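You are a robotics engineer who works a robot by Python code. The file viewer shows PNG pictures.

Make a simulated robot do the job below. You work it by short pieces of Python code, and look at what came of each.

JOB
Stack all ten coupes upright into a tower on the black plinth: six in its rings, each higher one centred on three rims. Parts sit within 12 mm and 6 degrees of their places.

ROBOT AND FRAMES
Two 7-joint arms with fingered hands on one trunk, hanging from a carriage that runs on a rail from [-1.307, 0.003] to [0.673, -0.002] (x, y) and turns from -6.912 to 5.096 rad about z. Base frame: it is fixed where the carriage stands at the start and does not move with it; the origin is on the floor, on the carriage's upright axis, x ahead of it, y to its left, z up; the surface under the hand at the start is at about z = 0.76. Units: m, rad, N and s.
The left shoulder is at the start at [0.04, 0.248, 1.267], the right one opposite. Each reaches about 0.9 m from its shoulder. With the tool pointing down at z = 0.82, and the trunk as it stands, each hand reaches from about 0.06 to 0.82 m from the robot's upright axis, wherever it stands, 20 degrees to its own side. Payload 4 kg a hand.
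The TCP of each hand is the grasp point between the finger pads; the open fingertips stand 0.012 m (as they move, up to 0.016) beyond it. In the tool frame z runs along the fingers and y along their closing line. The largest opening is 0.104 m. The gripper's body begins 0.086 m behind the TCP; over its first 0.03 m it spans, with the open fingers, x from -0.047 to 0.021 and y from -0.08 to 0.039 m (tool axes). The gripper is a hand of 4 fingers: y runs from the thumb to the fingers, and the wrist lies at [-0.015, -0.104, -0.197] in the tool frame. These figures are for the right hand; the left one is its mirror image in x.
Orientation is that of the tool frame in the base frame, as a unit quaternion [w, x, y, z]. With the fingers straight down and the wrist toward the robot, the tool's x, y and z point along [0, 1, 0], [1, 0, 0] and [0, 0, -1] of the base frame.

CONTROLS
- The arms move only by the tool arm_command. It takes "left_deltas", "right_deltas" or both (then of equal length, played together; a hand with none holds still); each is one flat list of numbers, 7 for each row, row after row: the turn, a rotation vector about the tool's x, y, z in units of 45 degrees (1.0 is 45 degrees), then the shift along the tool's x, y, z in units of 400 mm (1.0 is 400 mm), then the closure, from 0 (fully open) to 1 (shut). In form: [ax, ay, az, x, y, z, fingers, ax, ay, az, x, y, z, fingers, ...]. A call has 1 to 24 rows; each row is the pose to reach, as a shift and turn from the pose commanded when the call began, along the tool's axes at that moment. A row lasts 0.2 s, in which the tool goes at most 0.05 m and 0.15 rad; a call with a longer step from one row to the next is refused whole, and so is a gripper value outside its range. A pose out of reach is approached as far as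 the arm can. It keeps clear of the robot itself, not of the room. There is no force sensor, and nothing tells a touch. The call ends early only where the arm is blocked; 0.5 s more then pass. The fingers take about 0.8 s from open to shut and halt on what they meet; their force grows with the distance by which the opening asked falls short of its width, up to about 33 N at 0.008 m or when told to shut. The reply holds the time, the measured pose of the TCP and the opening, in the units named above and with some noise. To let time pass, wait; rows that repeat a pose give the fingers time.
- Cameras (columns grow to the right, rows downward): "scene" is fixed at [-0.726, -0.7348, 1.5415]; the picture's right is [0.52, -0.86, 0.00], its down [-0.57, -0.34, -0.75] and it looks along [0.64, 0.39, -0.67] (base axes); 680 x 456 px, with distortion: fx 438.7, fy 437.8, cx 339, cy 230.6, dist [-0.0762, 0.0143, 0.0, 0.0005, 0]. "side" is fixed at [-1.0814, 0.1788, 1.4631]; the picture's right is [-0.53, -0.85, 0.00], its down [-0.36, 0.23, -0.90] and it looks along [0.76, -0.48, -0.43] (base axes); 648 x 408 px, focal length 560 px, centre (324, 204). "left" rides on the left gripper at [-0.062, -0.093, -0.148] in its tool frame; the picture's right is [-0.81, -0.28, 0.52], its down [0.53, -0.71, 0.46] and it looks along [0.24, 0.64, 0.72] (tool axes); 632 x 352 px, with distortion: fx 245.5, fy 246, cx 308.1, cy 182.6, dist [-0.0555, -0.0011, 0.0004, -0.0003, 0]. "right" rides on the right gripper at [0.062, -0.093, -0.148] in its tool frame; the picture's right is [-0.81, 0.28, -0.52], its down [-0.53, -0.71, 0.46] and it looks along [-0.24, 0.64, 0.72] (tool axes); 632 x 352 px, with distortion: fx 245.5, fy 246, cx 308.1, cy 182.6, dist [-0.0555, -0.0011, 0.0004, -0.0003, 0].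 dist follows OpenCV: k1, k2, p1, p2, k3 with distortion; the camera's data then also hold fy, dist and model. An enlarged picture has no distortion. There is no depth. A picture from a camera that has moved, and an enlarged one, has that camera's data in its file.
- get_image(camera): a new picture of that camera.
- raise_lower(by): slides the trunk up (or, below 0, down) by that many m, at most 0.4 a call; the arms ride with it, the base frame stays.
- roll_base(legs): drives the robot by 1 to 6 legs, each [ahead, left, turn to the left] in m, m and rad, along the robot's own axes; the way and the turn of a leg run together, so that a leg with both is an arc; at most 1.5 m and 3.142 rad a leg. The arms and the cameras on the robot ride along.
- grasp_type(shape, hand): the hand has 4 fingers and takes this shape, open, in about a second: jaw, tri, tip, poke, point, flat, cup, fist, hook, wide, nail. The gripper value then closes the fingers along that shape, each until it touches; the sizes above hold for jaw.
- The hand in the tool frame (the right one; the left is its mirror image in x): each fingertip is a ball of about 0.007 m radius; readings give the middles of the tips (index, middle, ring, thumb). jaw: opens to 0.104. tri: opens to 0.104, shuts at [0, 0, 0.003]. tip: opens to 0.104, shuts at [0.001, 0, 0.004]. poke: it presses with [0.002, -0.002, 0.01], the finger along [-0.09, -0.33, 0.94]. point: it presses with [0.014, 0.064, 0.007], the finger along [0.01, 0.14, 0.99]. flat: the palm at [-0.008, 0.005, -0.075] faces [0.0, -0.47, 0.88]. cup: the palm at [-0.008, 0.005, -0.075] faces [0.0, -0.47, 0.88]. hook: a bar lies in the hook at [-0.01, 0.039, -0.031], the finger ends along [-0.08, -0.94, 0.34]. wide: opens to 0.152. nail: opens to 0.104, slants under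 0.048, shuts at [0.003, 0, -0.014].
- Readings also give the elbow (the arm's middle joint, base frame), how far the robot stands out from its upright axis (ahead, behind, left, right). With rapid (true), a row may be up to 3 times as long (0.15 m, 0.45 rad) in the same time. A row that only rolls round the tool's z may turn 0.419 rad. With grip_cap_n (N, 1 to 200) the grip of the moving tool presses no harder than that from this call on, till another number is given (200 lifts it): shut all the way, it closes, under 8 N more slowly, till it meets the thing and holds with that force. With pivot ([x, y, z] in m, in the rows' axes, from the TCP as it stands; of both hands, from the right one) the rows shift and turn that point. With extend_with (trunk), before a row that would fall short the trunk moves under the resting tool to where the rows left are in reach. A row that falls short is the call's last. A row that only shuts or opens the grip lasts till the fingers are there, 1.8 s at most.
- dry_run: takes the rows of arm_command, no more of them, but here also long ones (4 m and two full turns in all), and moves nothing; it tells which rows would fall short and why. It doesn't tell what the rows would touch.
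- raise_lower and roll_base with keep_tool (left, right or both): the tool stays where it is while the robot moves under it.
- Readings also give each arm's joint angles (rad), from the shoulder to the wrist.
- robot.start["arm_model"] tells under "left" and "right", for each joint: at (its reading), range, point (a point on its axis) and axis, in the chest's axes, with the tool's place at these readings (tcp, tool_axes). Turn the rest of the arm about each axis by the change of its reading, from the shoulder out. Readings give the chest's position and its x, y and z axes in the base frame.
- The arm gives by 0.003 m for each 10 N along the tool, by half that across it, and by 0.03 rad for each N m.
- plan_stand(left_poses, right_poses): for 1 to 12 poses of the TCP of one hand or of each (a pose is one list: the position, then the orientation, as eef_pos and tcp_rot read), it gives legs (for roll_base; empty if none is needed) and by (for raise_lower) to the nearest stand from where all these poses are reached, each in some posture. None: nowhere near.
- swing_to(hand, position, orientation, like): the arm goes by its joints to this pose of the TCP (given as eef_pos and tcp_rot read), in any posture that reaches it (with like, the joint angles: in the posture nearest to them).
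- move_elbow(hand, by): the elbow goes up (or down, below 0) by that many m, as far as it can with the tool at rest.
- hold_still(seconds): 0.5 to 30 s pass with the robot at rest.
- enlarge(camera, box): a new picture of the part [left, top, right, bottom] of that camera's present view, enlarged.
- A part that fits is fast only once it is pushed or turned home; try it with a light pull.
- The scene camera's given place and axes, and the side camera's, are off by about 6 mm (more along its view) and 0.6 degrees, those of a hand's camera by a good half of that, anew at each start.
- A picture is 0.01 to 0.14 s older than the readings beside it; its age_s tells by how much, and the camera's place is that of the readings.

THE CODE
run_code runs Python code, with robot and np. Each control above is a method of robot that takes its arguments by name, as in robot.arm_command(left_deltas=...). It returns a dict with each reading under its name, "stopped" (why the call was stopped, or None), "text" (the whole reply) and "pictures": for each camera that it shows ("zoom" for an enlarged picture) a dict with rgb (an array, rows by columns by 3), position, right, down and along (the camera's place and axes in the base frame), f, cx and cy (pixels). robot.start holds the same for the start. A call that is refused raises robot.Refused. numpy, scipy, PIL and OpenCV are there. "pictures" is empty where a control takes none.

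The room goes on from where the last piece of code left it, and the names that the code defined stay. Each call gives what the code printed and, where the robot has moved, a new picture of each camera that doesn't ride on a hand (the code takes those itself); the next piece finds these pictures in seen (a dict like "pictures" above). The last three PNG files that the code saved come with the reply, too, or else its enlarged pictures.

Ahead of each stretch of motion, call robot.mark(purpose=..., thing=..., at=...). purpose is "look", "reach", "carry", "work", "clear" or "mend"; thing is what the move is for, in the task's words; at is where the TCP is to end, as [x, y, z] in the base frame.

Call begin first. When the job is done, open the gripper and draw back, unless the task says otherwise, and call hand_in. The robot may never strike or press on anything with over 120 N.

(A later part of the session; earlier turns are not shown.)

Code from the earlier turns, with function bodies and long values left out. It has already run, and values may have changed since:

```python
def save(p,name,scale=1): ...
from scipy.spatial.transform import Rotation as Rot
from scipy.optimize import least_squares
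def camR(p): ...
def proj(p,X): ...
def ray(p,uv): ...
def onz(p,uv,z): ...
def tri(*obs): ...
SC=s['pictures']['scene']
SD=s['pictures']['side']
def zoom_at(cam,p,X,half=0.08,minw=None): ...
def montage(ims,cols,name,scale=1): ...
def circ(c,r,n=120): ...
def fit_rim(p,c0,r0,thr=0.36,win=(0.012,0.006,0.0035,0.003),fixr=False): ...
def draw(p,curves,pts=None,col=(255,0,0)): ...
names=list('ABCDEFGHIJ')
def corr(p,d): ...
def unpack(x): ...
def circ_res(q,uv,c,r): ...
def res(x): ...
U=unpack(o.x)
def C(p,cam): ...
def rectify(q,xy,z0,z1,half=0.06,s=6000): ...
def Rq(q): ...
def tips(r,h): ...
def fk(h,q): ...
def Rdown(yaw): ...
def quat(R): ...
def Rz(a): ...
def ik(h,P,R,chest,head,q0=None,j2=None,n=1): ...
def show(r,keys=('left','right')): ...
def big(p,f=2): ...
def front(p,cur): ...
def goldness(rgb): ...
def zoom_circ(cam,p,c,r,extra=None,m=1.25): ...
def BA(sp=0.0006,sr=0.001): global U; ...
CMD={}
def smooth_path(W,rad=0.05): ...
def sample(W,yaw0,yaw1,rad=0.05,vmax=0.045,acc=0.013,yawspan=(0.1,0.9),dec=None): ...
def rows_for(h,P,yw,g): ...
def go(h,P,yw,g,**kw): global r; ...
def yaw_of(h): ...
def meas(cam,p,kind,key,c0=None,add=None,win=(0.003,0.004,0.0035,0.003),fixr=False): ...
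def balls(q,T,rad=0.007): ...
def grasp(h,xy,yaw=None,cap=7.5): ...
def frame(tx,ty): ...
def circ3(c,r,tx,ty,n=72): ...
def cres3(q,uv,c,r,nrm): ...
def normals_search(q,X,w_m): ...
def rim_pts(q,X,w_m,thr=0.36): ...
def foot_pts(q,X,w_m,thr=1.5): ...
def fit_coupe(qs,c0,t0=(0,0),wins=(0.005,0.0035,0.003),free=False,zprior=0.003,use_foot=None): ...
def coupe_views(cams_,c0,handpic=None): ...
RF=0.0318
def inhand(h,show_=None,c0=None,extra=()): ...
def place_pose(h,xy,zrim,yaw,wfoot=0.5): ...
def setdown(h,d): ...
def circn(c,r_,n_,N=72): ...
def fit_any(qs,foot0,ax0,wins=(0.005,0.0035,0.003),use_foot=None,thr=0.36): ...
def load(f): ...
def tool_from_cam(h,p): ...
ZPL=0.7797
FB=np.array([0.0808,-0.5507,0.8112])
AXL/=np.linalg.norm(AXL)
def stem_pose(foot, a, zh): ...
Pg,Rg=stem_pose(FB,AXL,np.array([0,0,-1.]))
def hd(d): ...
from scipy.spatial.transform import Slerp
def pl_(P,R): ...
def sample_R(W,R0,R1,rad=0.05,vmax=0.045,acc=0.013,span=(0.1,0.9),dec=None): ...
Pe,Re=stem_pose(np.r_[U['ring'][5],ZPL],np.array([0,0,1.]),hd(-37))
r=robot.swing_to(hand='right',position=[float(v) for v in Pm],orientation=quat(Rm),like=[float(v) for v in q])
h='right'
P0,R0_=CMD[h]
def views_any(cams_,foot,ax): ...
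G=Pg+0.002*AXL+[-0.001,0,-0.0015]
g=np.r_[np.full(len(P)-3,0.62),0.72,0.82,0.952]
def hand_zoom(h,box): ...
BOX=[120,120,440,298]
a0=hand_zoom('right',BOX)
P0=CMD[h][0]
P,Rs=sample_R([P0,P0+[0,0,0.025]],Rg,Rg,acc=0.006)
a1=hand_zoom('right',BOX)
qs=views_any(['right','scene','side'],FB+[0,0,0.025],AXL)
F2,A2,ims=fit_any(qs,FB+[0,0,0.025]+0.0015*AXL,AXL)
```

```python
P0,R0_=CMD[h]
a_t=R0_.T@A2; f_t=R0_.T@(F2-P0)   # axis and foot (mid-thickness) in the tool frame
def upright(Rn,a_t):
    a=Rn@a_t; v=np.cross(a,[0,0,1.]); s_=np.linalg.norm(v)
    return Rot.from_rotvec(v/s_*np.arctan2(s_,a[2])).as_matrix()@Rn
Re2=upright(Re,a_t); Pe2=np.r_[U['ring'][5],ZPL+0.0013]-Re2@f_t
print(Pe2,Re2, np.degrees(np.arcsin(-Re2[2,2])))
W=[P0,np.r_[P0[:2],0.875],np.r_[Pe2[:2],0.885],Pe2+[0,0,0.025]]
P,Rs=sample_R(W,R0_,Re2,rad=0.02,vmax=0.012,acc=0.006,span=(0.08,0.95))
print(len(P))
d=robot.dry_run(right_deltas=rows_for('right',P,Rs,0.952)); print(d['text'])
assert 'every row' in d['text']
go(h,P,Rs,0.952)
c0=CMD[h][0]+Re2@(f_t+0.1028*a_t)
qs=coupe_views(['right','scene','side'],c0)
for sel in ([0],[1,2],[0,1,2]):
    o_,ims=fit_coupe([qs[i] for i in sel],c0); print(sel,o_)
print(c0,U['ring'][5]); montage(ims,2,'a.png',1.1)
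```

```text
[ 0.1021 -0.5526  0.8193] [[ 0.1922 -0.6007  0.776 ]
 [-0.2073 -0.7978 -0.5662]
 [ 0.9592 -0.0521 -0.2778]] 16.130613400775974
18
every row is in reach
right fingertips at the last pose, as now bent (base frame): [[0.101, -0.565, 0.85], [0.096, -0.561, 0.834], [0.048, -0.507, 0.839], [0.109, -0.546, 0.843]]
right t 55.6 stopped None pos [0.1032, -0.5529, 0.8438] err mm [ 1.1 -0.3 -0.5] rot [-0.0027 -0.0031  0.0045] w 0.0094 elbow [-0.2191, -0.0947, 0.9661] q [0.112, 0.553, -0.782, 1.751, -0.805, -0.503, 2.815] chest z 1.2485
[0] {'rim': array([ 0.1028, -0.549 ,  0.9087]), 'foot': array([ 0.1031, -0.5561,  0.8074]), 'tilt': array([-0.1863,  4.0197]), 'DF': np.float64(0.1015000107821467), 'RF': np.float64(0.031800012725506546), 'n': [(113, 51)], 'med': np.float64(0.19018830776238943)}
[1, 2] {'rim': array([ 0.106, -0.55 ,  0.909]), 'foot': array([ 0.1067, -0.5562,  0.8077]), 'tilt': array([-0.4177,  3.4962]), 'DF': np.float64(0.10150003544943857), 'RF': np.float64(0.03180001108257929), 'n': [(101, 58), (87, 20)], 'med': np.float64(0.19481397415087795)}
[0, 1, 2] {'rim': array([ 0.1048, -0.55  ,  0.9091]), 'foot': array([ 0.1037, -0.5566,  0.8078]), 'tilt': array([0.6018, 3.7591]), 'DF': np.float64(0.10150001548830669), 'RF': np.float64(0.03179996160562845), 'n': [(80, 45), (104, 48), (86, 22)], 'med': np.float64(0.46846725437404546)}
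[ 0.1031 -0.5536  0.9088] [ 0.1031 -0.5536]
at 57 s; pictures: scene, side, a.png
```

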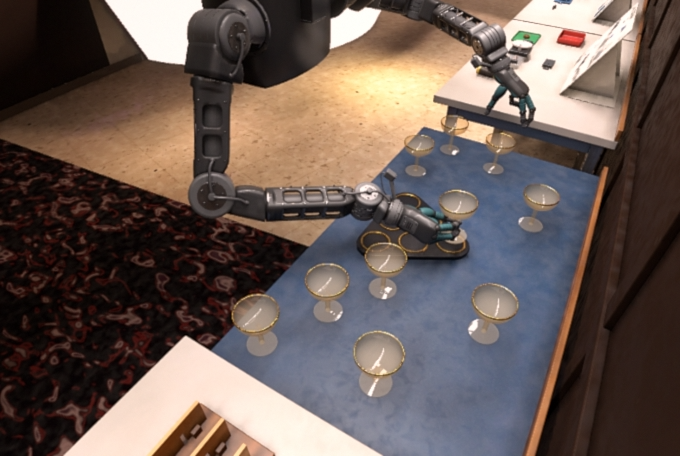

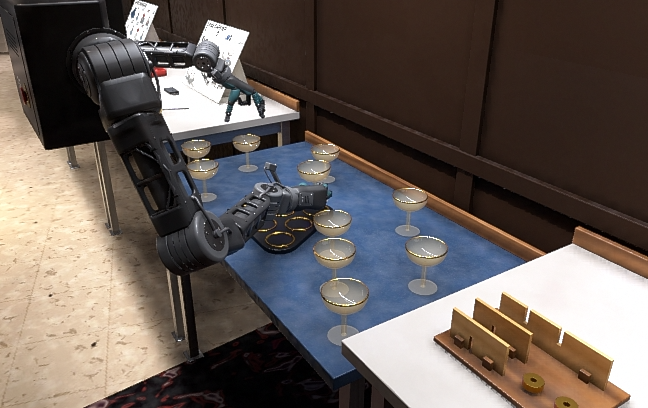

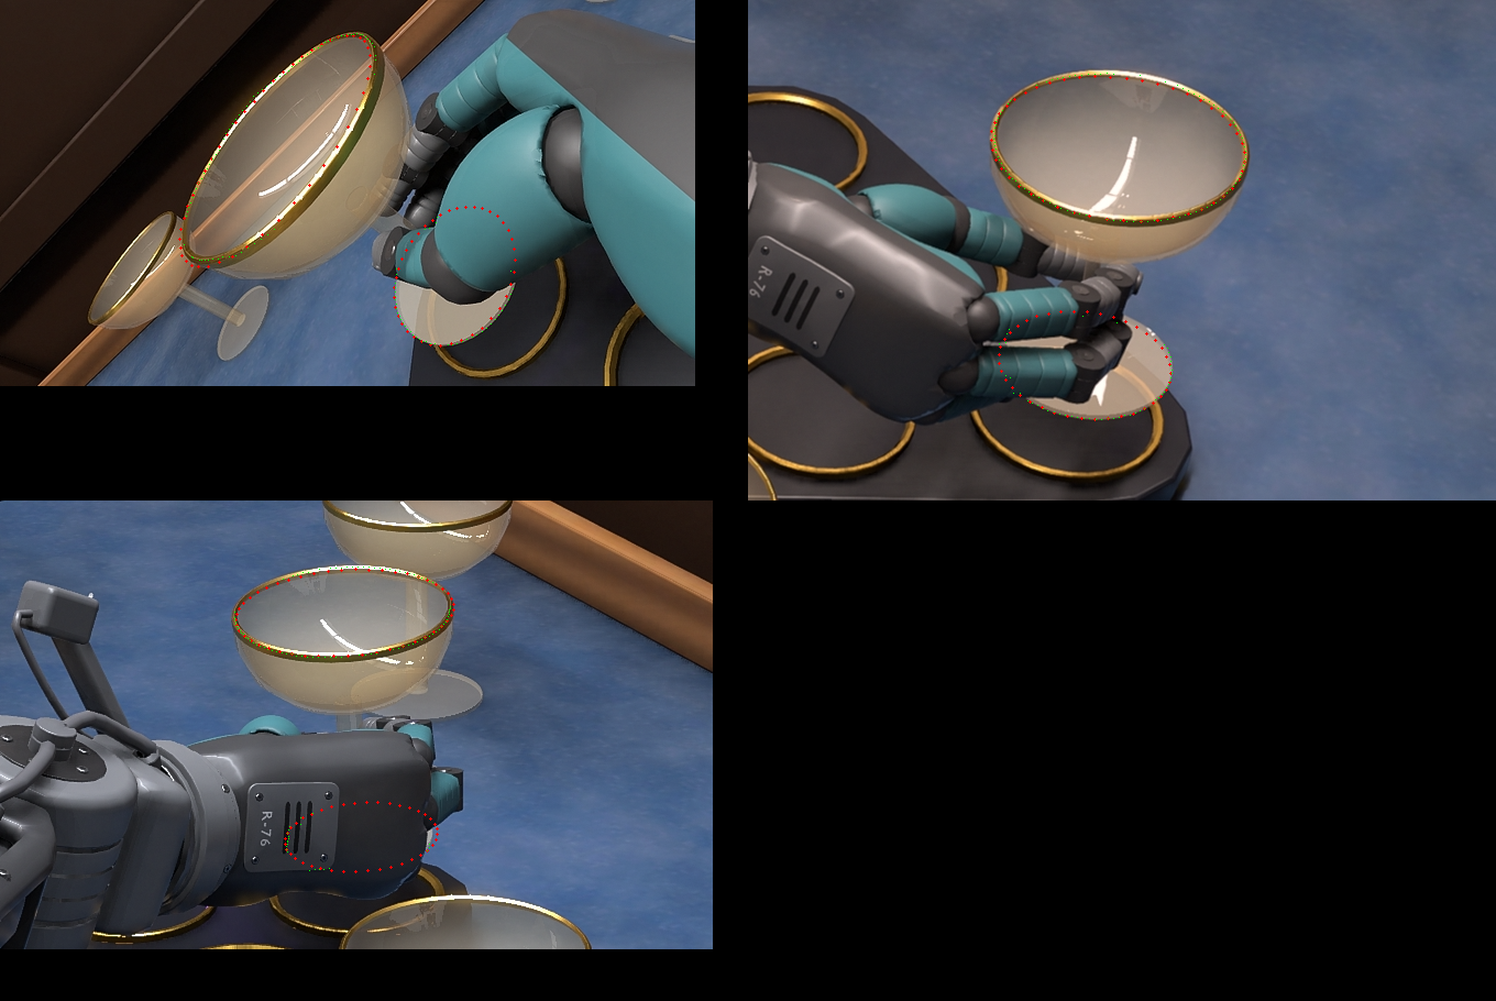

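```python
STAND={k:np.r_[U['xy'][k],U['zr']] for k in names if k!='I'}   # rim centres of standing coupes
def align(h,circles,sp=0.0015,sr=0.002,verbose=True):
    p=robot.get_image(camera=h)['pictures'][h]; D=[]
    for c,r_ in circles:
        X=circ(c,r_,24); v=X-p['position']
        if ((v@p['along'])/np.linalg.norm(v,axis=1)).min()<0.45: continue
        uv=proj(C(p,h),X); H,W=p['rgb'].shape[:2]
        if ((uv[:,0]>0)&(uv[:,0]<W)&(uv[:,1]>0)&(uv[:,1]<H)).mean()<0.5: continue
        D.append((zoom_circ(h,p,c,r_+0.003,m=1.15),c,r_))
    d=np.zeros(6)
    for w in (0.006,0.0045):
        pts=[rim_pts(corr(z,U['cam'][h]+d),circ(c,r_,90),w) for z,c,r_ in D]
        def f(d):
            out=[cres3(corr(z,U['cam'][h]+d),uv,c,r_,np.array([0,0,1.]))/0.0003 for (z,c,r_),uv in zip(D,pts) if len(uv)>5]
            return np.concatenate(out+[np.repeat(d/np.array([sp]*3+[sr]*3),8)])
        o=least_squares(f,d,loss='cauchy',f_scale=1.5,x_scale=0.001); d=o.x
    if verbose: print('align',h,'d mm/mrad',(d*1000).round(1),[len(u) for u in pts],'med',round(np.median(np.abs(o.fun[:-48]))*0.3,2) if len(o.fun)>48 else None)
    return d,p
RINGS=[(np.r_[x,U['zp']],U['rp']) for x in U['ring']]
d,p=align('right',RINGS+[(STAND['J'],U['rr'])])
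save(draw(big(corr(p,U['cam']['right']+d)),front(p,[circ(c,r_,40) for c,r_ in RINGS+[(STAND['J'],U['rr'])]])),'r.png')
qh=corr(zoom_circ('right',p,c0,0.047,circ(c0-[0,0,0.104],0.034,12),m=1.12),U['cam']['right']+d)
for qq,uf in (([qh],None),([qh]+qs[1:],[True,True,False]),(qs[1:],[True,False])):
    o_,ims=fit_coupe(qq,np.array([0.105,-0.55,0.909]),t0=(0,0.06),use_foot=uf); print(o_)
```

```text
align right d mm/mrad [-2.4  2.6 -0.6 -0.6  1.4 -0.4] [29, 40, 74] med 0.19
{'rim': array([ 0.1048, -0.551 ,  0.9096]), 'foot': array([ 0.107 , -0.5538,  0.8081]), 'tilt': array([-1.2455,  1.5864]), 'DF': np.float64(0.10150000678744553), 'RF': np.float64(0.03180003165325165), 'n': [(92, 56)], 'med': np.float64(0.25671480538963387)}
{'rim': array([ 0.1061, -0.55  ,  0.909 ]), 'foot': array([ 0.1072, -0.5558,  0.8076]), 'tilt': array([-0.6005,  3.2594]), 'DF': np.float64(0.10150005535365794), 'RF': np.float64(0.03180006593189028), 'n': [(77, 59), (103, 56), (81, 0)], 'med': np.float64(0.2821084420211355)}
{'rim': array([ 0.1059, -0.5501,  0.909 ]), 'foot': array([ 0.1067, -0.5562,  0.8077]), 'tilt': array([-0.4065,  3.4915]), 'DF': np.float64(0.1015000311575233), 'RF': np.float64(0.031800010250194265), 'n': [(100, 58), (85, 0)], 'med': np.float64(0.173779881755934)}
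at 60 s; pictures: r.png
```

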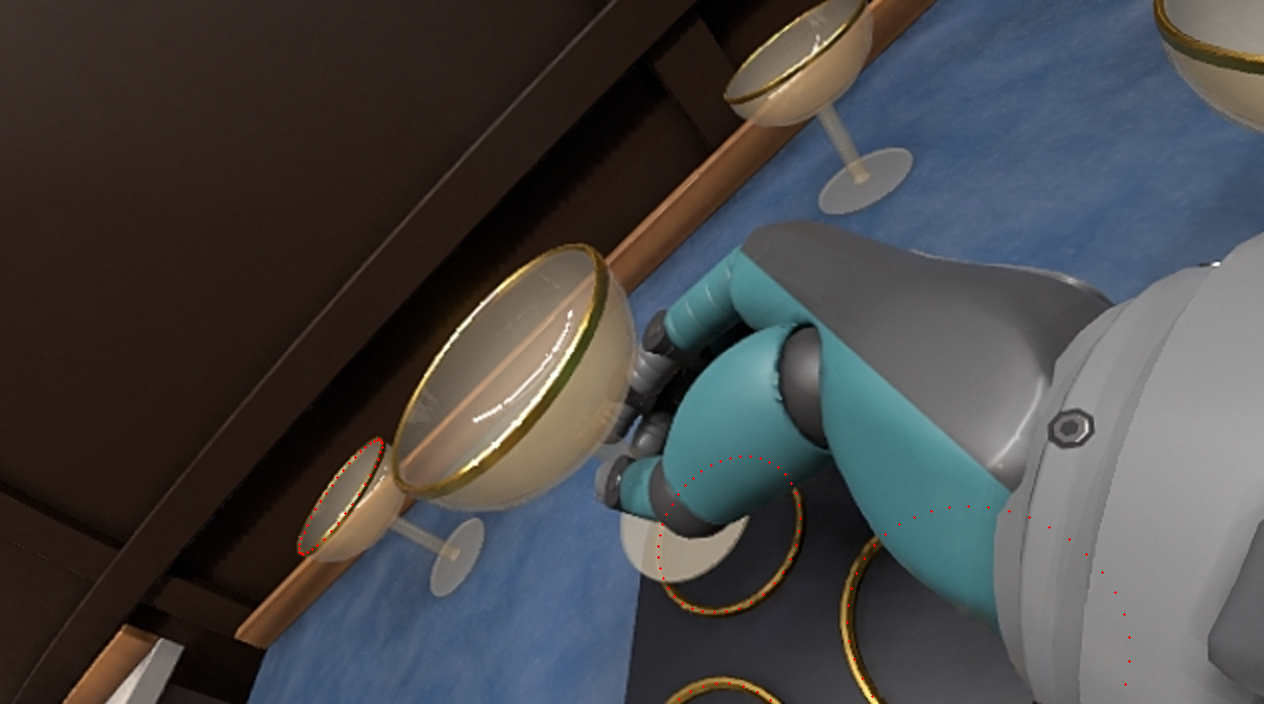

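```python
a2=hand_zoom('right',BOX)
q2=coupe_views(['right','scene','side'],c0)
o_,ims=fit_coupe(q2[1:],np.array([0.106,-0.55,0.909]),t0=(0,0.06),use_foot=[True,False]); print(o_)
print(np.abs(q2[0]['rgb'].astype(int)-qs[0]['rgb']).mean(),np.abs(q2[1]['rgb'].astype(int)-qs[1]['rgb']).mean())
montage([a1,a2,qs[0],q2[0],ims[0],ims[1]],2,'a.png')
```

```text
{'rim': array([ 0.1054, -0.5511,  0.9087]), 'foot': array([ 0.1072, -0.5561,  0.8074]), 'tilt': array([-1.0155,  2.8156]), 'DF': np.float64(0.1015000345277366), 'RF': np.float64(0.031800006905786334), 'n': [(104, 58), (90, 0)], 'med': np.float64(0.1908002312268657)}
4.907000192337745 2.526588019823314
at 63 s; pictures: a.png
```

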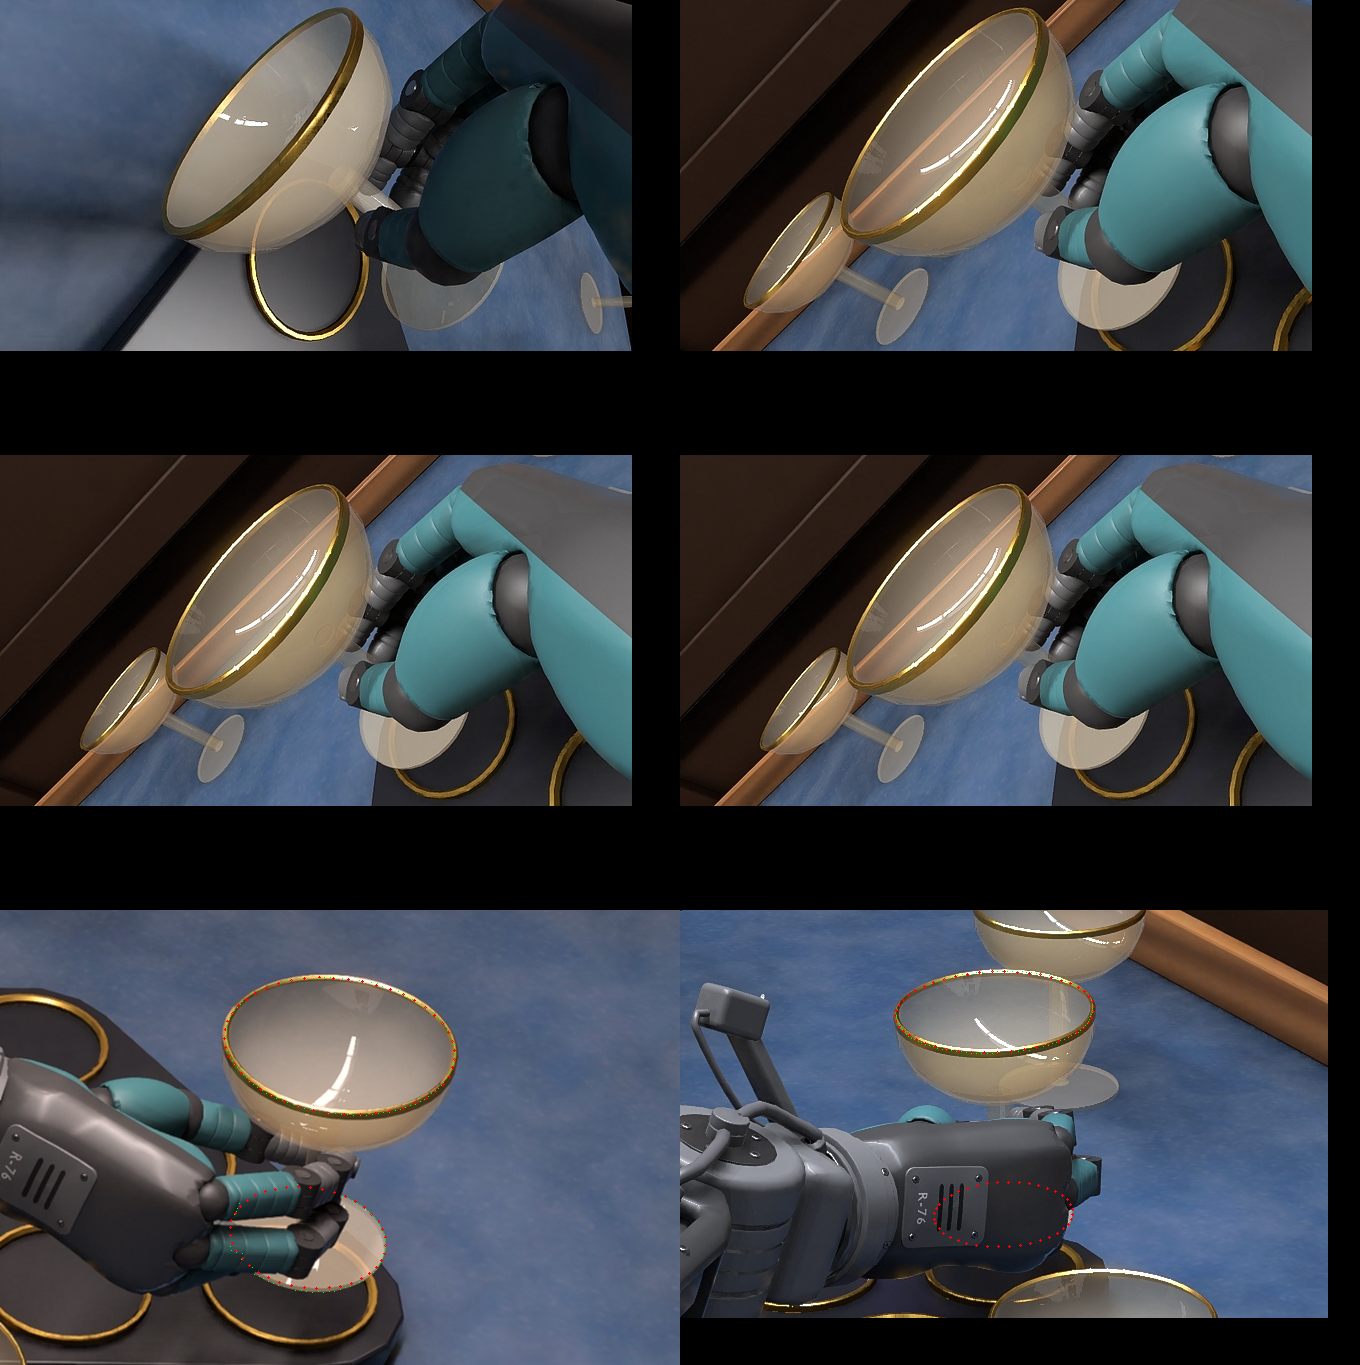

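```python
P0,R0_=CMD[h]; foot=np.array([0.1070,-0.5560,0.8075]); n_=frame(np.radians(-0.9),np.radians(2.9))[2]
a_t=R0_.T@n_; f_t=R0_.T@(foot-P0)
R1_=upright(R0_,a_t); G=np.r_[U['ring'][5],ZPL+0.0032+0.0007]-R1_@f_t
fz=np.array([0.1,0.3,0.55,0.75,0.9,0.97,1.0]); fx=np.array([0.2,0.5,0.8,1,1,1,1])
sl_=Slerp([0,1],Rot.from_matrix([R0_,R1_]))
P=np.c_[P0[0]+fx*(G-P0)[0],P0[1]+fx*(G-P0)[1],P0[2]+fz*(G-P0)[2]]; Rs=[sl_(t).as_matrix() for t in fx]
robot.mark(purpose='mend',thing='coupe',at=[float(v) for v in G])
go(h,P,Rs,0.952)
c0=np.r_[U['ring'][5],0.885]
q2=coupe_views(['scene','side','right'],c0)
o_,ims=fit_coupe(q2[:2],c0,use_foot=[True,False]); print(o_)
montage(q2,2,'a.png',1.1)
```

```text
right t 65.2 stopped None pos [0.0993, -0.5518, 0.8202] err mm [ 0.6  0.3 -0.4] rot [-0.003   0.0005 -0.0036] w 0.0084 elbow [-0.1947, -0.0762, 0.9493] q [0.033, 0.463, -0.66, 1.705, -0.714, -0.421, 2.62] chest z 1.248
{'rim': array([ 0.1033, -0.5532,  0.885 ]), 'foot': array([ 0.1035, -0.5542,  0.7835]), 'tilt': array([-0.1396,  0.556 ]), 'DF': np.float64(0.10150002282306726), 'RF': np.float64(0.031800043521899794), 'n': [(98, 43), (72, 0)], 'med': np.float64(0.20770519306358032)}
at 66 s; pictures: scene, side, a.png
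```

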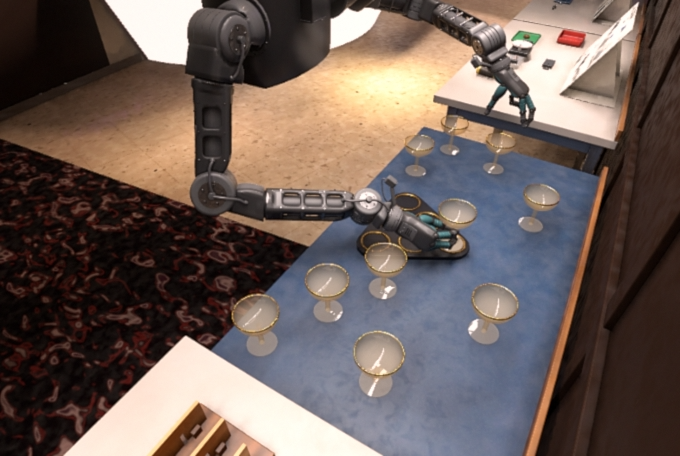

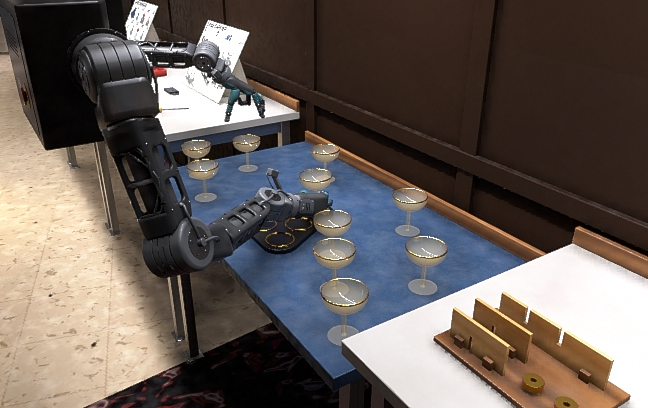

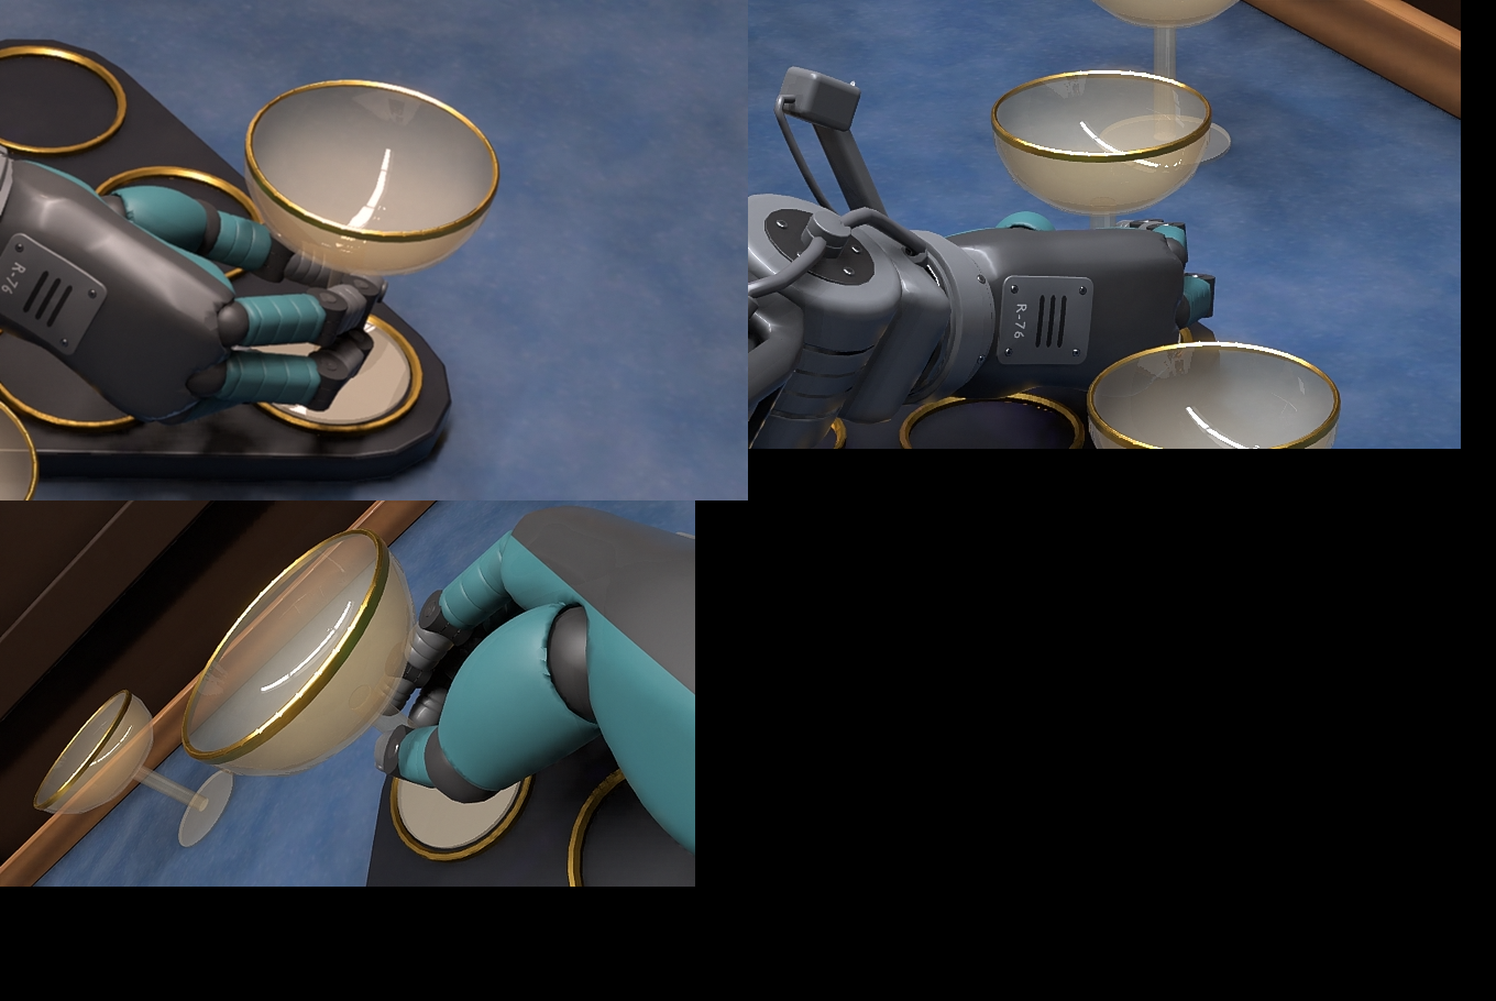

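```python
P0,R0_=CMD[h]
A1=P0+0.088*hd(120)+[0,0,0.002]; Gc=np.r_[U['xy']['C'],0.935]; Rc=Rdown(-75)
robot.mark(purpose='clear',thing='coupe',at=[float(v) for v in A1])
go(h,np.array([P0,P0]),[R0_]*2,[0.8,0.6])
q2=coupe_views(['scene','side'],c0)
o_,ims=fit_coupe(q2,c0,use_foot=[True,False]); print(o_)
assert np.linalg.norm(o_['rim'][:2]-c0[:2])<0.004 and o_['n'][0][0]>60
P,Rs=sample_R([P0,A1,A1+[-0.005,0.005,0.12],Gc+[0,0,0.04],Gc],R0_,Rc,rad=[0.025,0.05,0.03],acc=0.011,span=(0.28,0.97))
print(len(P)); g=np.clip(np.interp(np.arange(len(P)),[len(P)*0.55,len(P)*0.85],[0.6,0]),0,1)
d=robot.dry_run(right_deltas=rows_for('right',P[:24],Rs[:24],g[:24])); print(d['text'])
PLAN=(P,Rs,g)
```

```text
right t 68.2 stopped None pos [0.0993, -0.5518, 0.8203] err mm [ 0.6  0.3 -0.3] rot [-0.003   0.0005 -0.0036] w 0.043 elbow [-0.1966, -0.0774, 0.9487] q [0.033, 0.463, -0.66, 1.705, -0.714, -0.422, 2.62] chest z 1.248
{'rim': array([ 0.1034, -0.5538,  0.8831]), 'foot': array([ 0.1044, -0.5542,  0.7817]), 'tilt': array([-0.5803,  0.1822]), 'DF': np.float64(0.10150000259147349), 'RF': np.float64(0.031800025914920024), 'n': [(97, 35), (76, 0)], 'med': np.float64(0.15557109201737376)}
22
every row is in reach
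right fingertips at the last pose, as now bent (base frame): [[-0.09, -0.495, 0.931], [-0.107, -0.5, 0.931], [-0.132, -0.47, 0.99], [-0.113, -0.442, 0.932]]
at 69 s; pictures: scene, side, 181_zoom.png, 182_zoom.png
```

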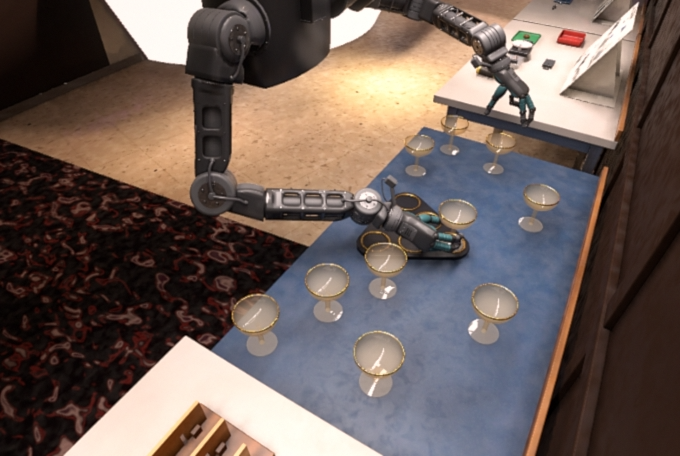

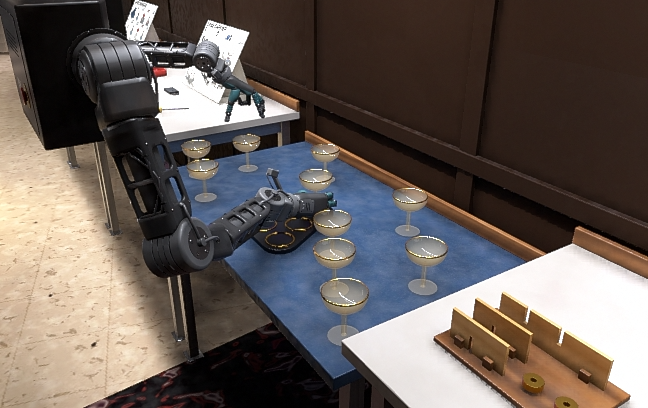

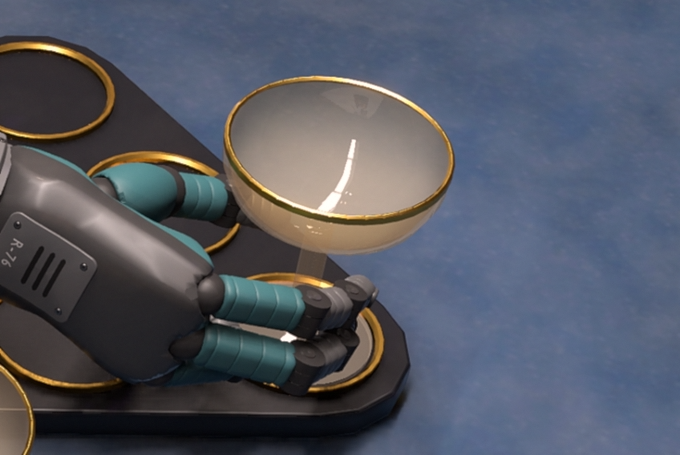

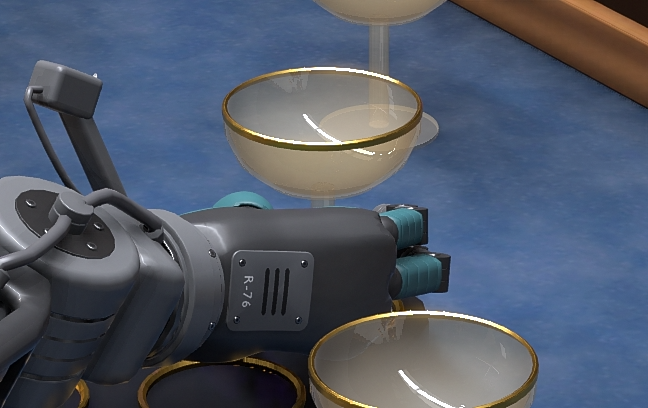

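```python
P,Rs,g=PLAN
robot.mark(purpose='clear',thing='coupe',at=[float(v) for v in P[-1]])
go('right',P,Rs,g)
q2=coupe_views(['scene','side'],c0)
o_,ims=fit_coupe(q2,np.r_[c0[:2],0.8835]); print(o_)
pr=robot.get_image(camera='right')['pictures']['right']
print(r['right_fingertips'])
montage(ims,2,'a.png'); save(pr,'r.png',2)
```

```text
right t 74.6 stopped None pos [-0.1063, -0.471, 0.9354] err mm [-0.4 -0.6  0.4] rot [-0.0003  0.002  -0.0011] w 0.0985 elbow [-0.3751, -0.112, 1.1831] q [0.63, 1.36, -0.925, 2.21, 0.857, -0.92, 0.71] chest z 1.2482
{'rim': array([ 0.1034, -0.5538,  0.8831]), 'foot': array([ 0.1042, -0.5539,  0.7816]), 'tilt': array([-0.4632,  0.0537]), 'DF': np.float64(0.1015000038584388), 'RF': np.float64(0.031800037430283534), 'n': [(96, 26), (58, 15)], 'med': np.float64(0.14853292966171092)}
[[0.0089, 0.058, 0.0036], [-0.0086, 0.0595, 0.004], [-0.0252, -0.0073, -0.0549], [0.0002, -0.0585, 0.002]]
at 76 s; pictures: scene, side, a.png, r.png
```

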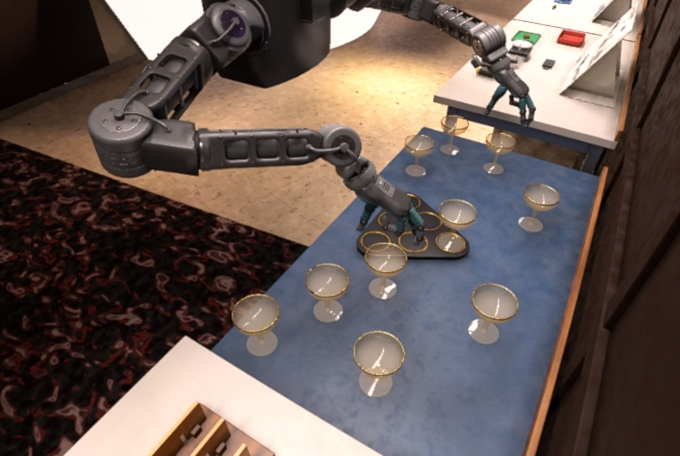

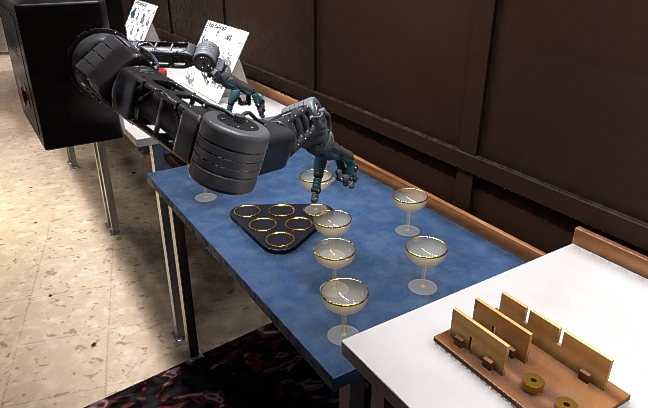

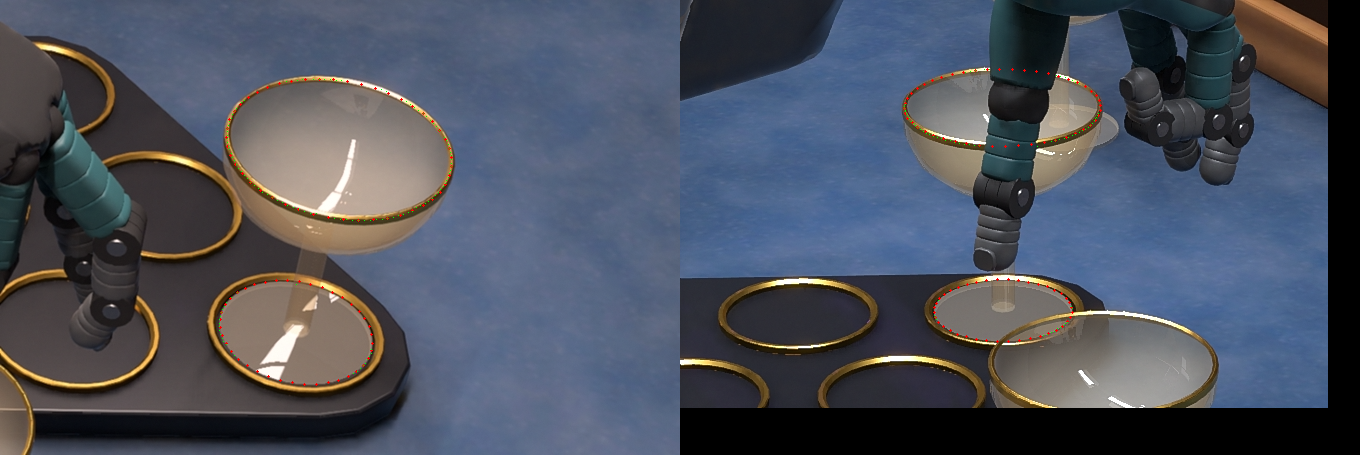

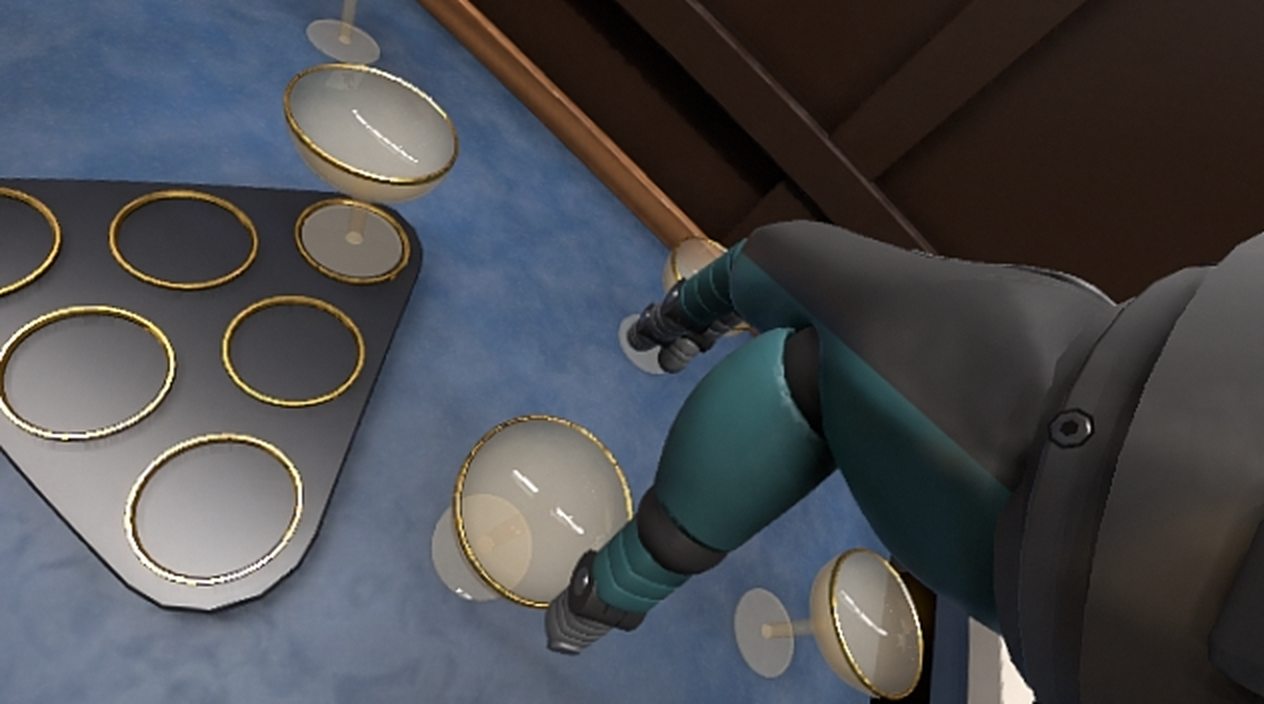

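```python
ZR1=0.8831
STAND['r5']=np.array([0.1034,-0.5538,ZR1])
print(CMD['right'][0],yaw_of('right'),CMD['left'][0],yaw_of('left')); show(r)
FREE=[0,1,2,3,4]
def refs(excl=()):
    return [RINGS[i] for i in FREE]+[(c,U['rr']) for k,c in STAND.items() if k not in excl]
def tool_world(h,excl=()):
    d,p=align(h,refs(excl))
    q=corr(p,d); P,R=tool_from_cam(h,q)
    print(h,'TCP by camera - commanded, mm',((P-CMD[h][0])*1000).round(1),'rot',Rot.from_matrix(CMD[h][1].T@R).as_rotvec().round(4))
    return d,p,P,R
d,p,Pw,Rw=tool_world('right')
q=corr(zoom_circ('right',p,STAND['C'],0.047,circ(STAND['C']-[0,0,0.104],0.034,12),m=1.12),U['cam']['right']+d)
o_,ims=fit_coupe([q],STAND['C']); print(o_,STAND['C'])
d2,p2,Pw2,Rw2=tool_world('left')
q=corr(zoom_circ('left',p2,STAND['H'],0.047,circ(STAND['H']-[0,0,0.104],0.034,12),m=1.12),U['cam']['left']+d2)
o_,im2=fit_coupe([q],STAND['H']); print(o_,STAND['H'])
montage(ims+im2,2,'a.png')
```

```text
[-0.1059 -0.4704  0.935 ] -75.0 [ 0.5183 -0.546   0.94  ] -95.05
t 74.6 stopped None
left [0.519, -0.5454, 0.94] [0.0, 0.999, -0.044, 0.001] w 0.0976 q [0.696, 1.208, -0.867, 1.943, 0.885, -1.005, 0.658] elbow [0.725, -0.1431, 1.1547]
right [-0.1063, -0.471, 0.9354] [0.0, 0.991, 0.131, 0.001] w 0.0985 q [0.63, 1.36, -0.925, 2.21, 0.857, -0.92, 0.71] elbow [-0.3751, -0.112, 1.1831]
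chest [0.1814, -0.0006, 1.2482]
align right d mm/mrad [-0.9  0.8 -0.5 -0.6  0.6 -1. ] [71, 76, 77, 90, 64, 81, 38, 85] med 0.14
right TCP by camera - commanded, mm [ 1.1 -0.5 -0.1] rot [-0.0016 -0.0005  0.0018]
{'rim': array([-0.1059, -0.4706,  0.8673]), 'foot': array([-0.1058, -0.47  ,  0.7658]), 'tilt': array([-0.0685, -0.3528]), 'DF': np.float64(0.10149999682571316), 'RF': np.float64(0.031800039275933), 'n': [(84, 80)], 'med': np.float64(0.06393527336056334)} [-0.1059 -0.4704  0.8673]
align left d mm/mrad [ 1.8 -2.2 -2.6 -5.  -0.6 -1.7] [70, 80] med 0.13
left TCP by camera - commanded, mm [-1.3  1.4  1.3] rot [ 0.0009  0.0016 -0.007 ]
{'rim': array([ 0.5185, -0.5455,  0.8676]), 'foot': array([ 0.5184, -0.5449,  0.7661]), 'tilt': array([ 0.0411, -0.3213]), 'DF': np.float64(0.10149999397647265), 'RF': np.float64(0.031800062894018266), 'n': [(92, 83)], 'med': np.float64(0.08298772352476942)} [ 0.5185 -0.5455  0.8673]
at 83 s; pictures: a.png
```

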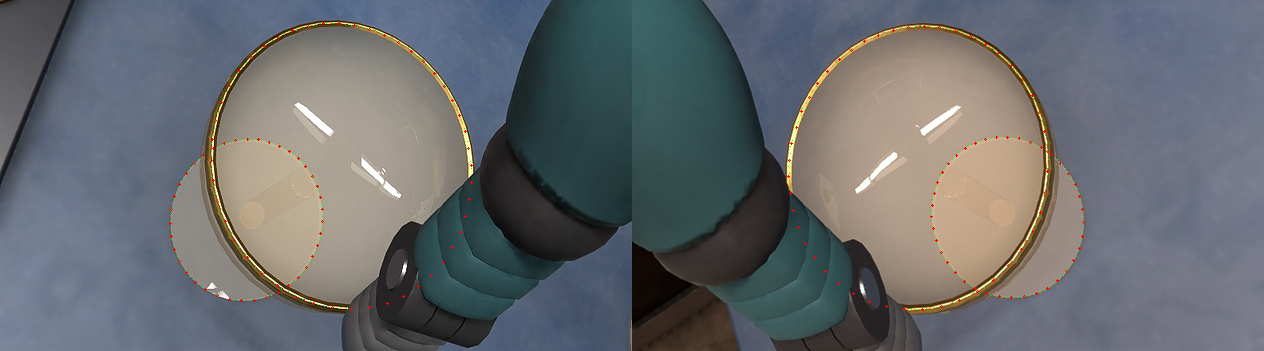

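```python
ZG=0.865; CL=0.24; CAP=4.0
def grasp(h,xy,err=(0,0,0),dy=0.001):
    yaw=yaw_of(h); G=np.r_[xy,ZG]+dy*Rdown(yaw)[:,1]-np.array(err)
    robot.mark(purpose='reach',thing='coupe',at=[float(v) for v in G])
    P0=CMD[h][0]
    P,yw=sample([P0,G],yaw,yaw,acc=0.012,dec=0.008)
    u=np.clip((P0[2]-P[:,2])/(0.5*(P0[2]-G[2])),0,1); P[:,:2]=P0[:2]+u[:,None]*(G-P0)[:2]
    P=np.vstack([P,G]); g=np.r_[np.zeros(len(P)-1),CL]
    go(h,P,np.full(len(P),yaw),g,grip_cap_n=CAP); print(r[h+'_fingertips'])
def in_tool(h,c_guess=None):
    p=robot.get_image(camera=h)['pictures'][h]; P,R=tool_from_cam(h,p)
    c0=P+R@(np.array([0,0,-0.003]) if c_guess is None else c_guess)
    z=zoom_circ(h,p,c0,0.047,circ(c0-[0,0,0.104],0.034,12),m=1.12)
    o_,ims=fit_coupe([C(z,h)],c0,zprior=0.003)
    rim,foot=R.T@(o_['rim']-P),R.T@(o_['foot']-P)
    print(h,'in tool mm: rim',(rim*1000).round(2),'foot',(foot*1000).round(2),o_['n'],round(o_['med'],2))
    return rim,foot,z,ims[0]
grasp('right',STAND['C'][:2],err=(0.0004,-0.0005,0))
rim,foot,z,im=in_tool('right')
q2=coupe_views(['scene','side'],STAND['C'])
o_,ims=fit_coupe(q2,STAND['C']); print(o_,STAND['C'])
rim,foot,z2,im=in_tool('right')
montage([z,z2]+q2,2,'a.png',1.1)
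```

```text
right t 85.3 stopped None pos [-0.1063, -0.4697, 0.8654] err mm [-0.3  1.1  0.4] rot [-0.0003  0.002  -0.0011] w 0.0843 elbow [-0.3733, -0.1187, 1.1557] q [0.574, 1.292, -1.037, 2.108, 0.686, -0.806, 0.77] chest z 1.2464
[[0.0087, 0.0505, 0.0043], [-0.009, 0.0496, 0.0038], [-0.0245, -0.0071, -0.0599], [0.0, -0.049, 0.0026]]
right in tool mm: rim [-0.72  0.02 -2.74] foot [-0.44 -0.47 98.76] [(59, 85)] 0.11
{'rim': array([-0.1055, -0.4711,  0.8672]), 'foot': array([-0.1053, -0.4712,  0.7657]), 'tilt': array([-0.1015,  0.0736]), 'DF': np.float64(0.10150002378105955), 'RF': np.float64(0.0318000503821677), 'n': [(80, 81), (51, 68)], 'med': np.float64(0.15580650113442931)} [-0.1059 -0.4704  0.8673]
right in tool mm: rim [-0.76 -0.01 -2.68] foot [-0.43 -0.54 98.82] [(59, 85)] 0.11
at 88 s; pictures: scene, side, a.png
```

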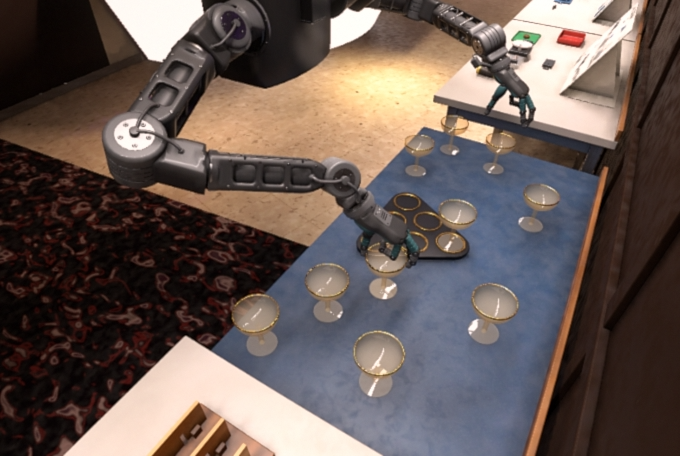

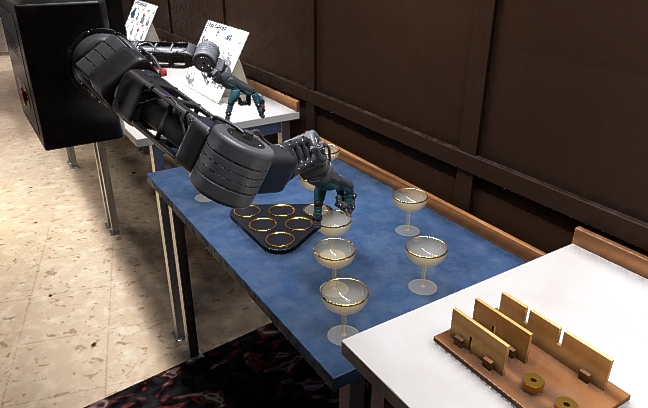

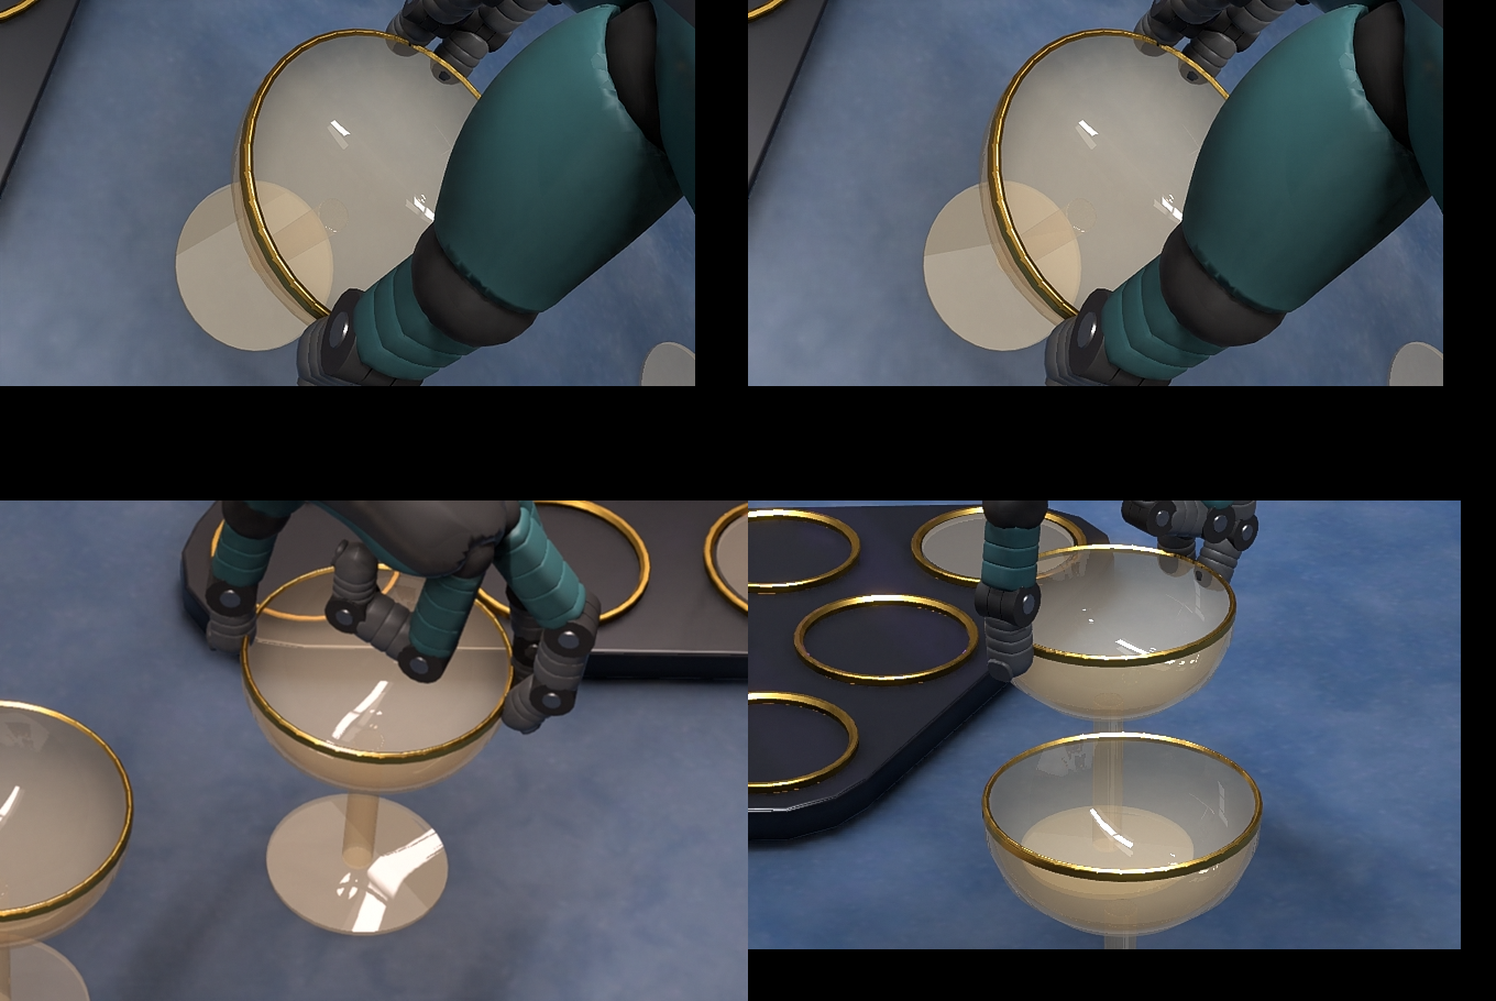

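```python
h='right'; P0=CMD[h][0]; y=yaw_of(h)
robot.mark(purpose='carry',thing='coupe',at=[float(U['ring'][2][0]),float(U['ring'][2][1]),0.881])
P,yw=sample([P0,P0+[0,0,0.015]],y,y,acc=0.008)
go(h,P,yw,CL); print(r['right_fingertips'])
for i in range(3): rim,foot,z,im=in_tool('right')
q2=coupe_views(['scene','side'],STAND['C']+[0,0,0.015])
o_,ims=fit_coupe(q2,STAND['C']+[0,0,0.015]); print(o_)
rim,foot,z,im=in_tool('right')
montage([z]+q2,2,'a.png',1.1)
```

```text
right t 89.2 stopped None pos [-0.1069, -0.4701, 0.8818] err mm [-0.9  0.7  1.8] rot [-0.0003  0.002  -0.0011] w 0.0848 elbow [-0.3758, -0.1163, 1.1669] q [0.592, 1.312, -1.019, 2.135, 0.723, -0.827, 0.757] chest z 1.2464
[[0.0091, 0.0493, 0.0055], [-0.0091, 0.049, 0.0039], [-0.0253, -0.0058, -0.0623], [0.0, -0.049, 0.0026]]
right in tool mm: rim [-0.72 -0.17 -2.62] foot [-1.71 -0.77 98.88] [(58, 80)] 0.11
right in tool mm: rim [-0.75 -0.13 -2.73] foot [-1.74 -0.73 98.77] [(59, 80)] 0.11
right in tool mm: rim [-0.73 -0.22 -2.8 ] foot [-1.73 -0.77 98.69] [(59, 80)] 0.11
{'rim': array([-0.1064, -0.4709,  0.8825]), 'foot': array([-0.1074, -0.4713,  0.781 ]), 'tilt': array([0.6027, 0.2316]), 'DF': np.float64(0.10150002944456889), 'RF': np.float64(0.03180006837701189), 'n': [(84, 83), (55, 89)], 'med': np.float64(0.14491641994706633)}
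right in tool mm: rim [-0.75 -0.18 -2.77] foot [-1.75 -0.74 98.72] [(58, 81)] 0.11
at 94 s; pictures: scene, side, a.png
```

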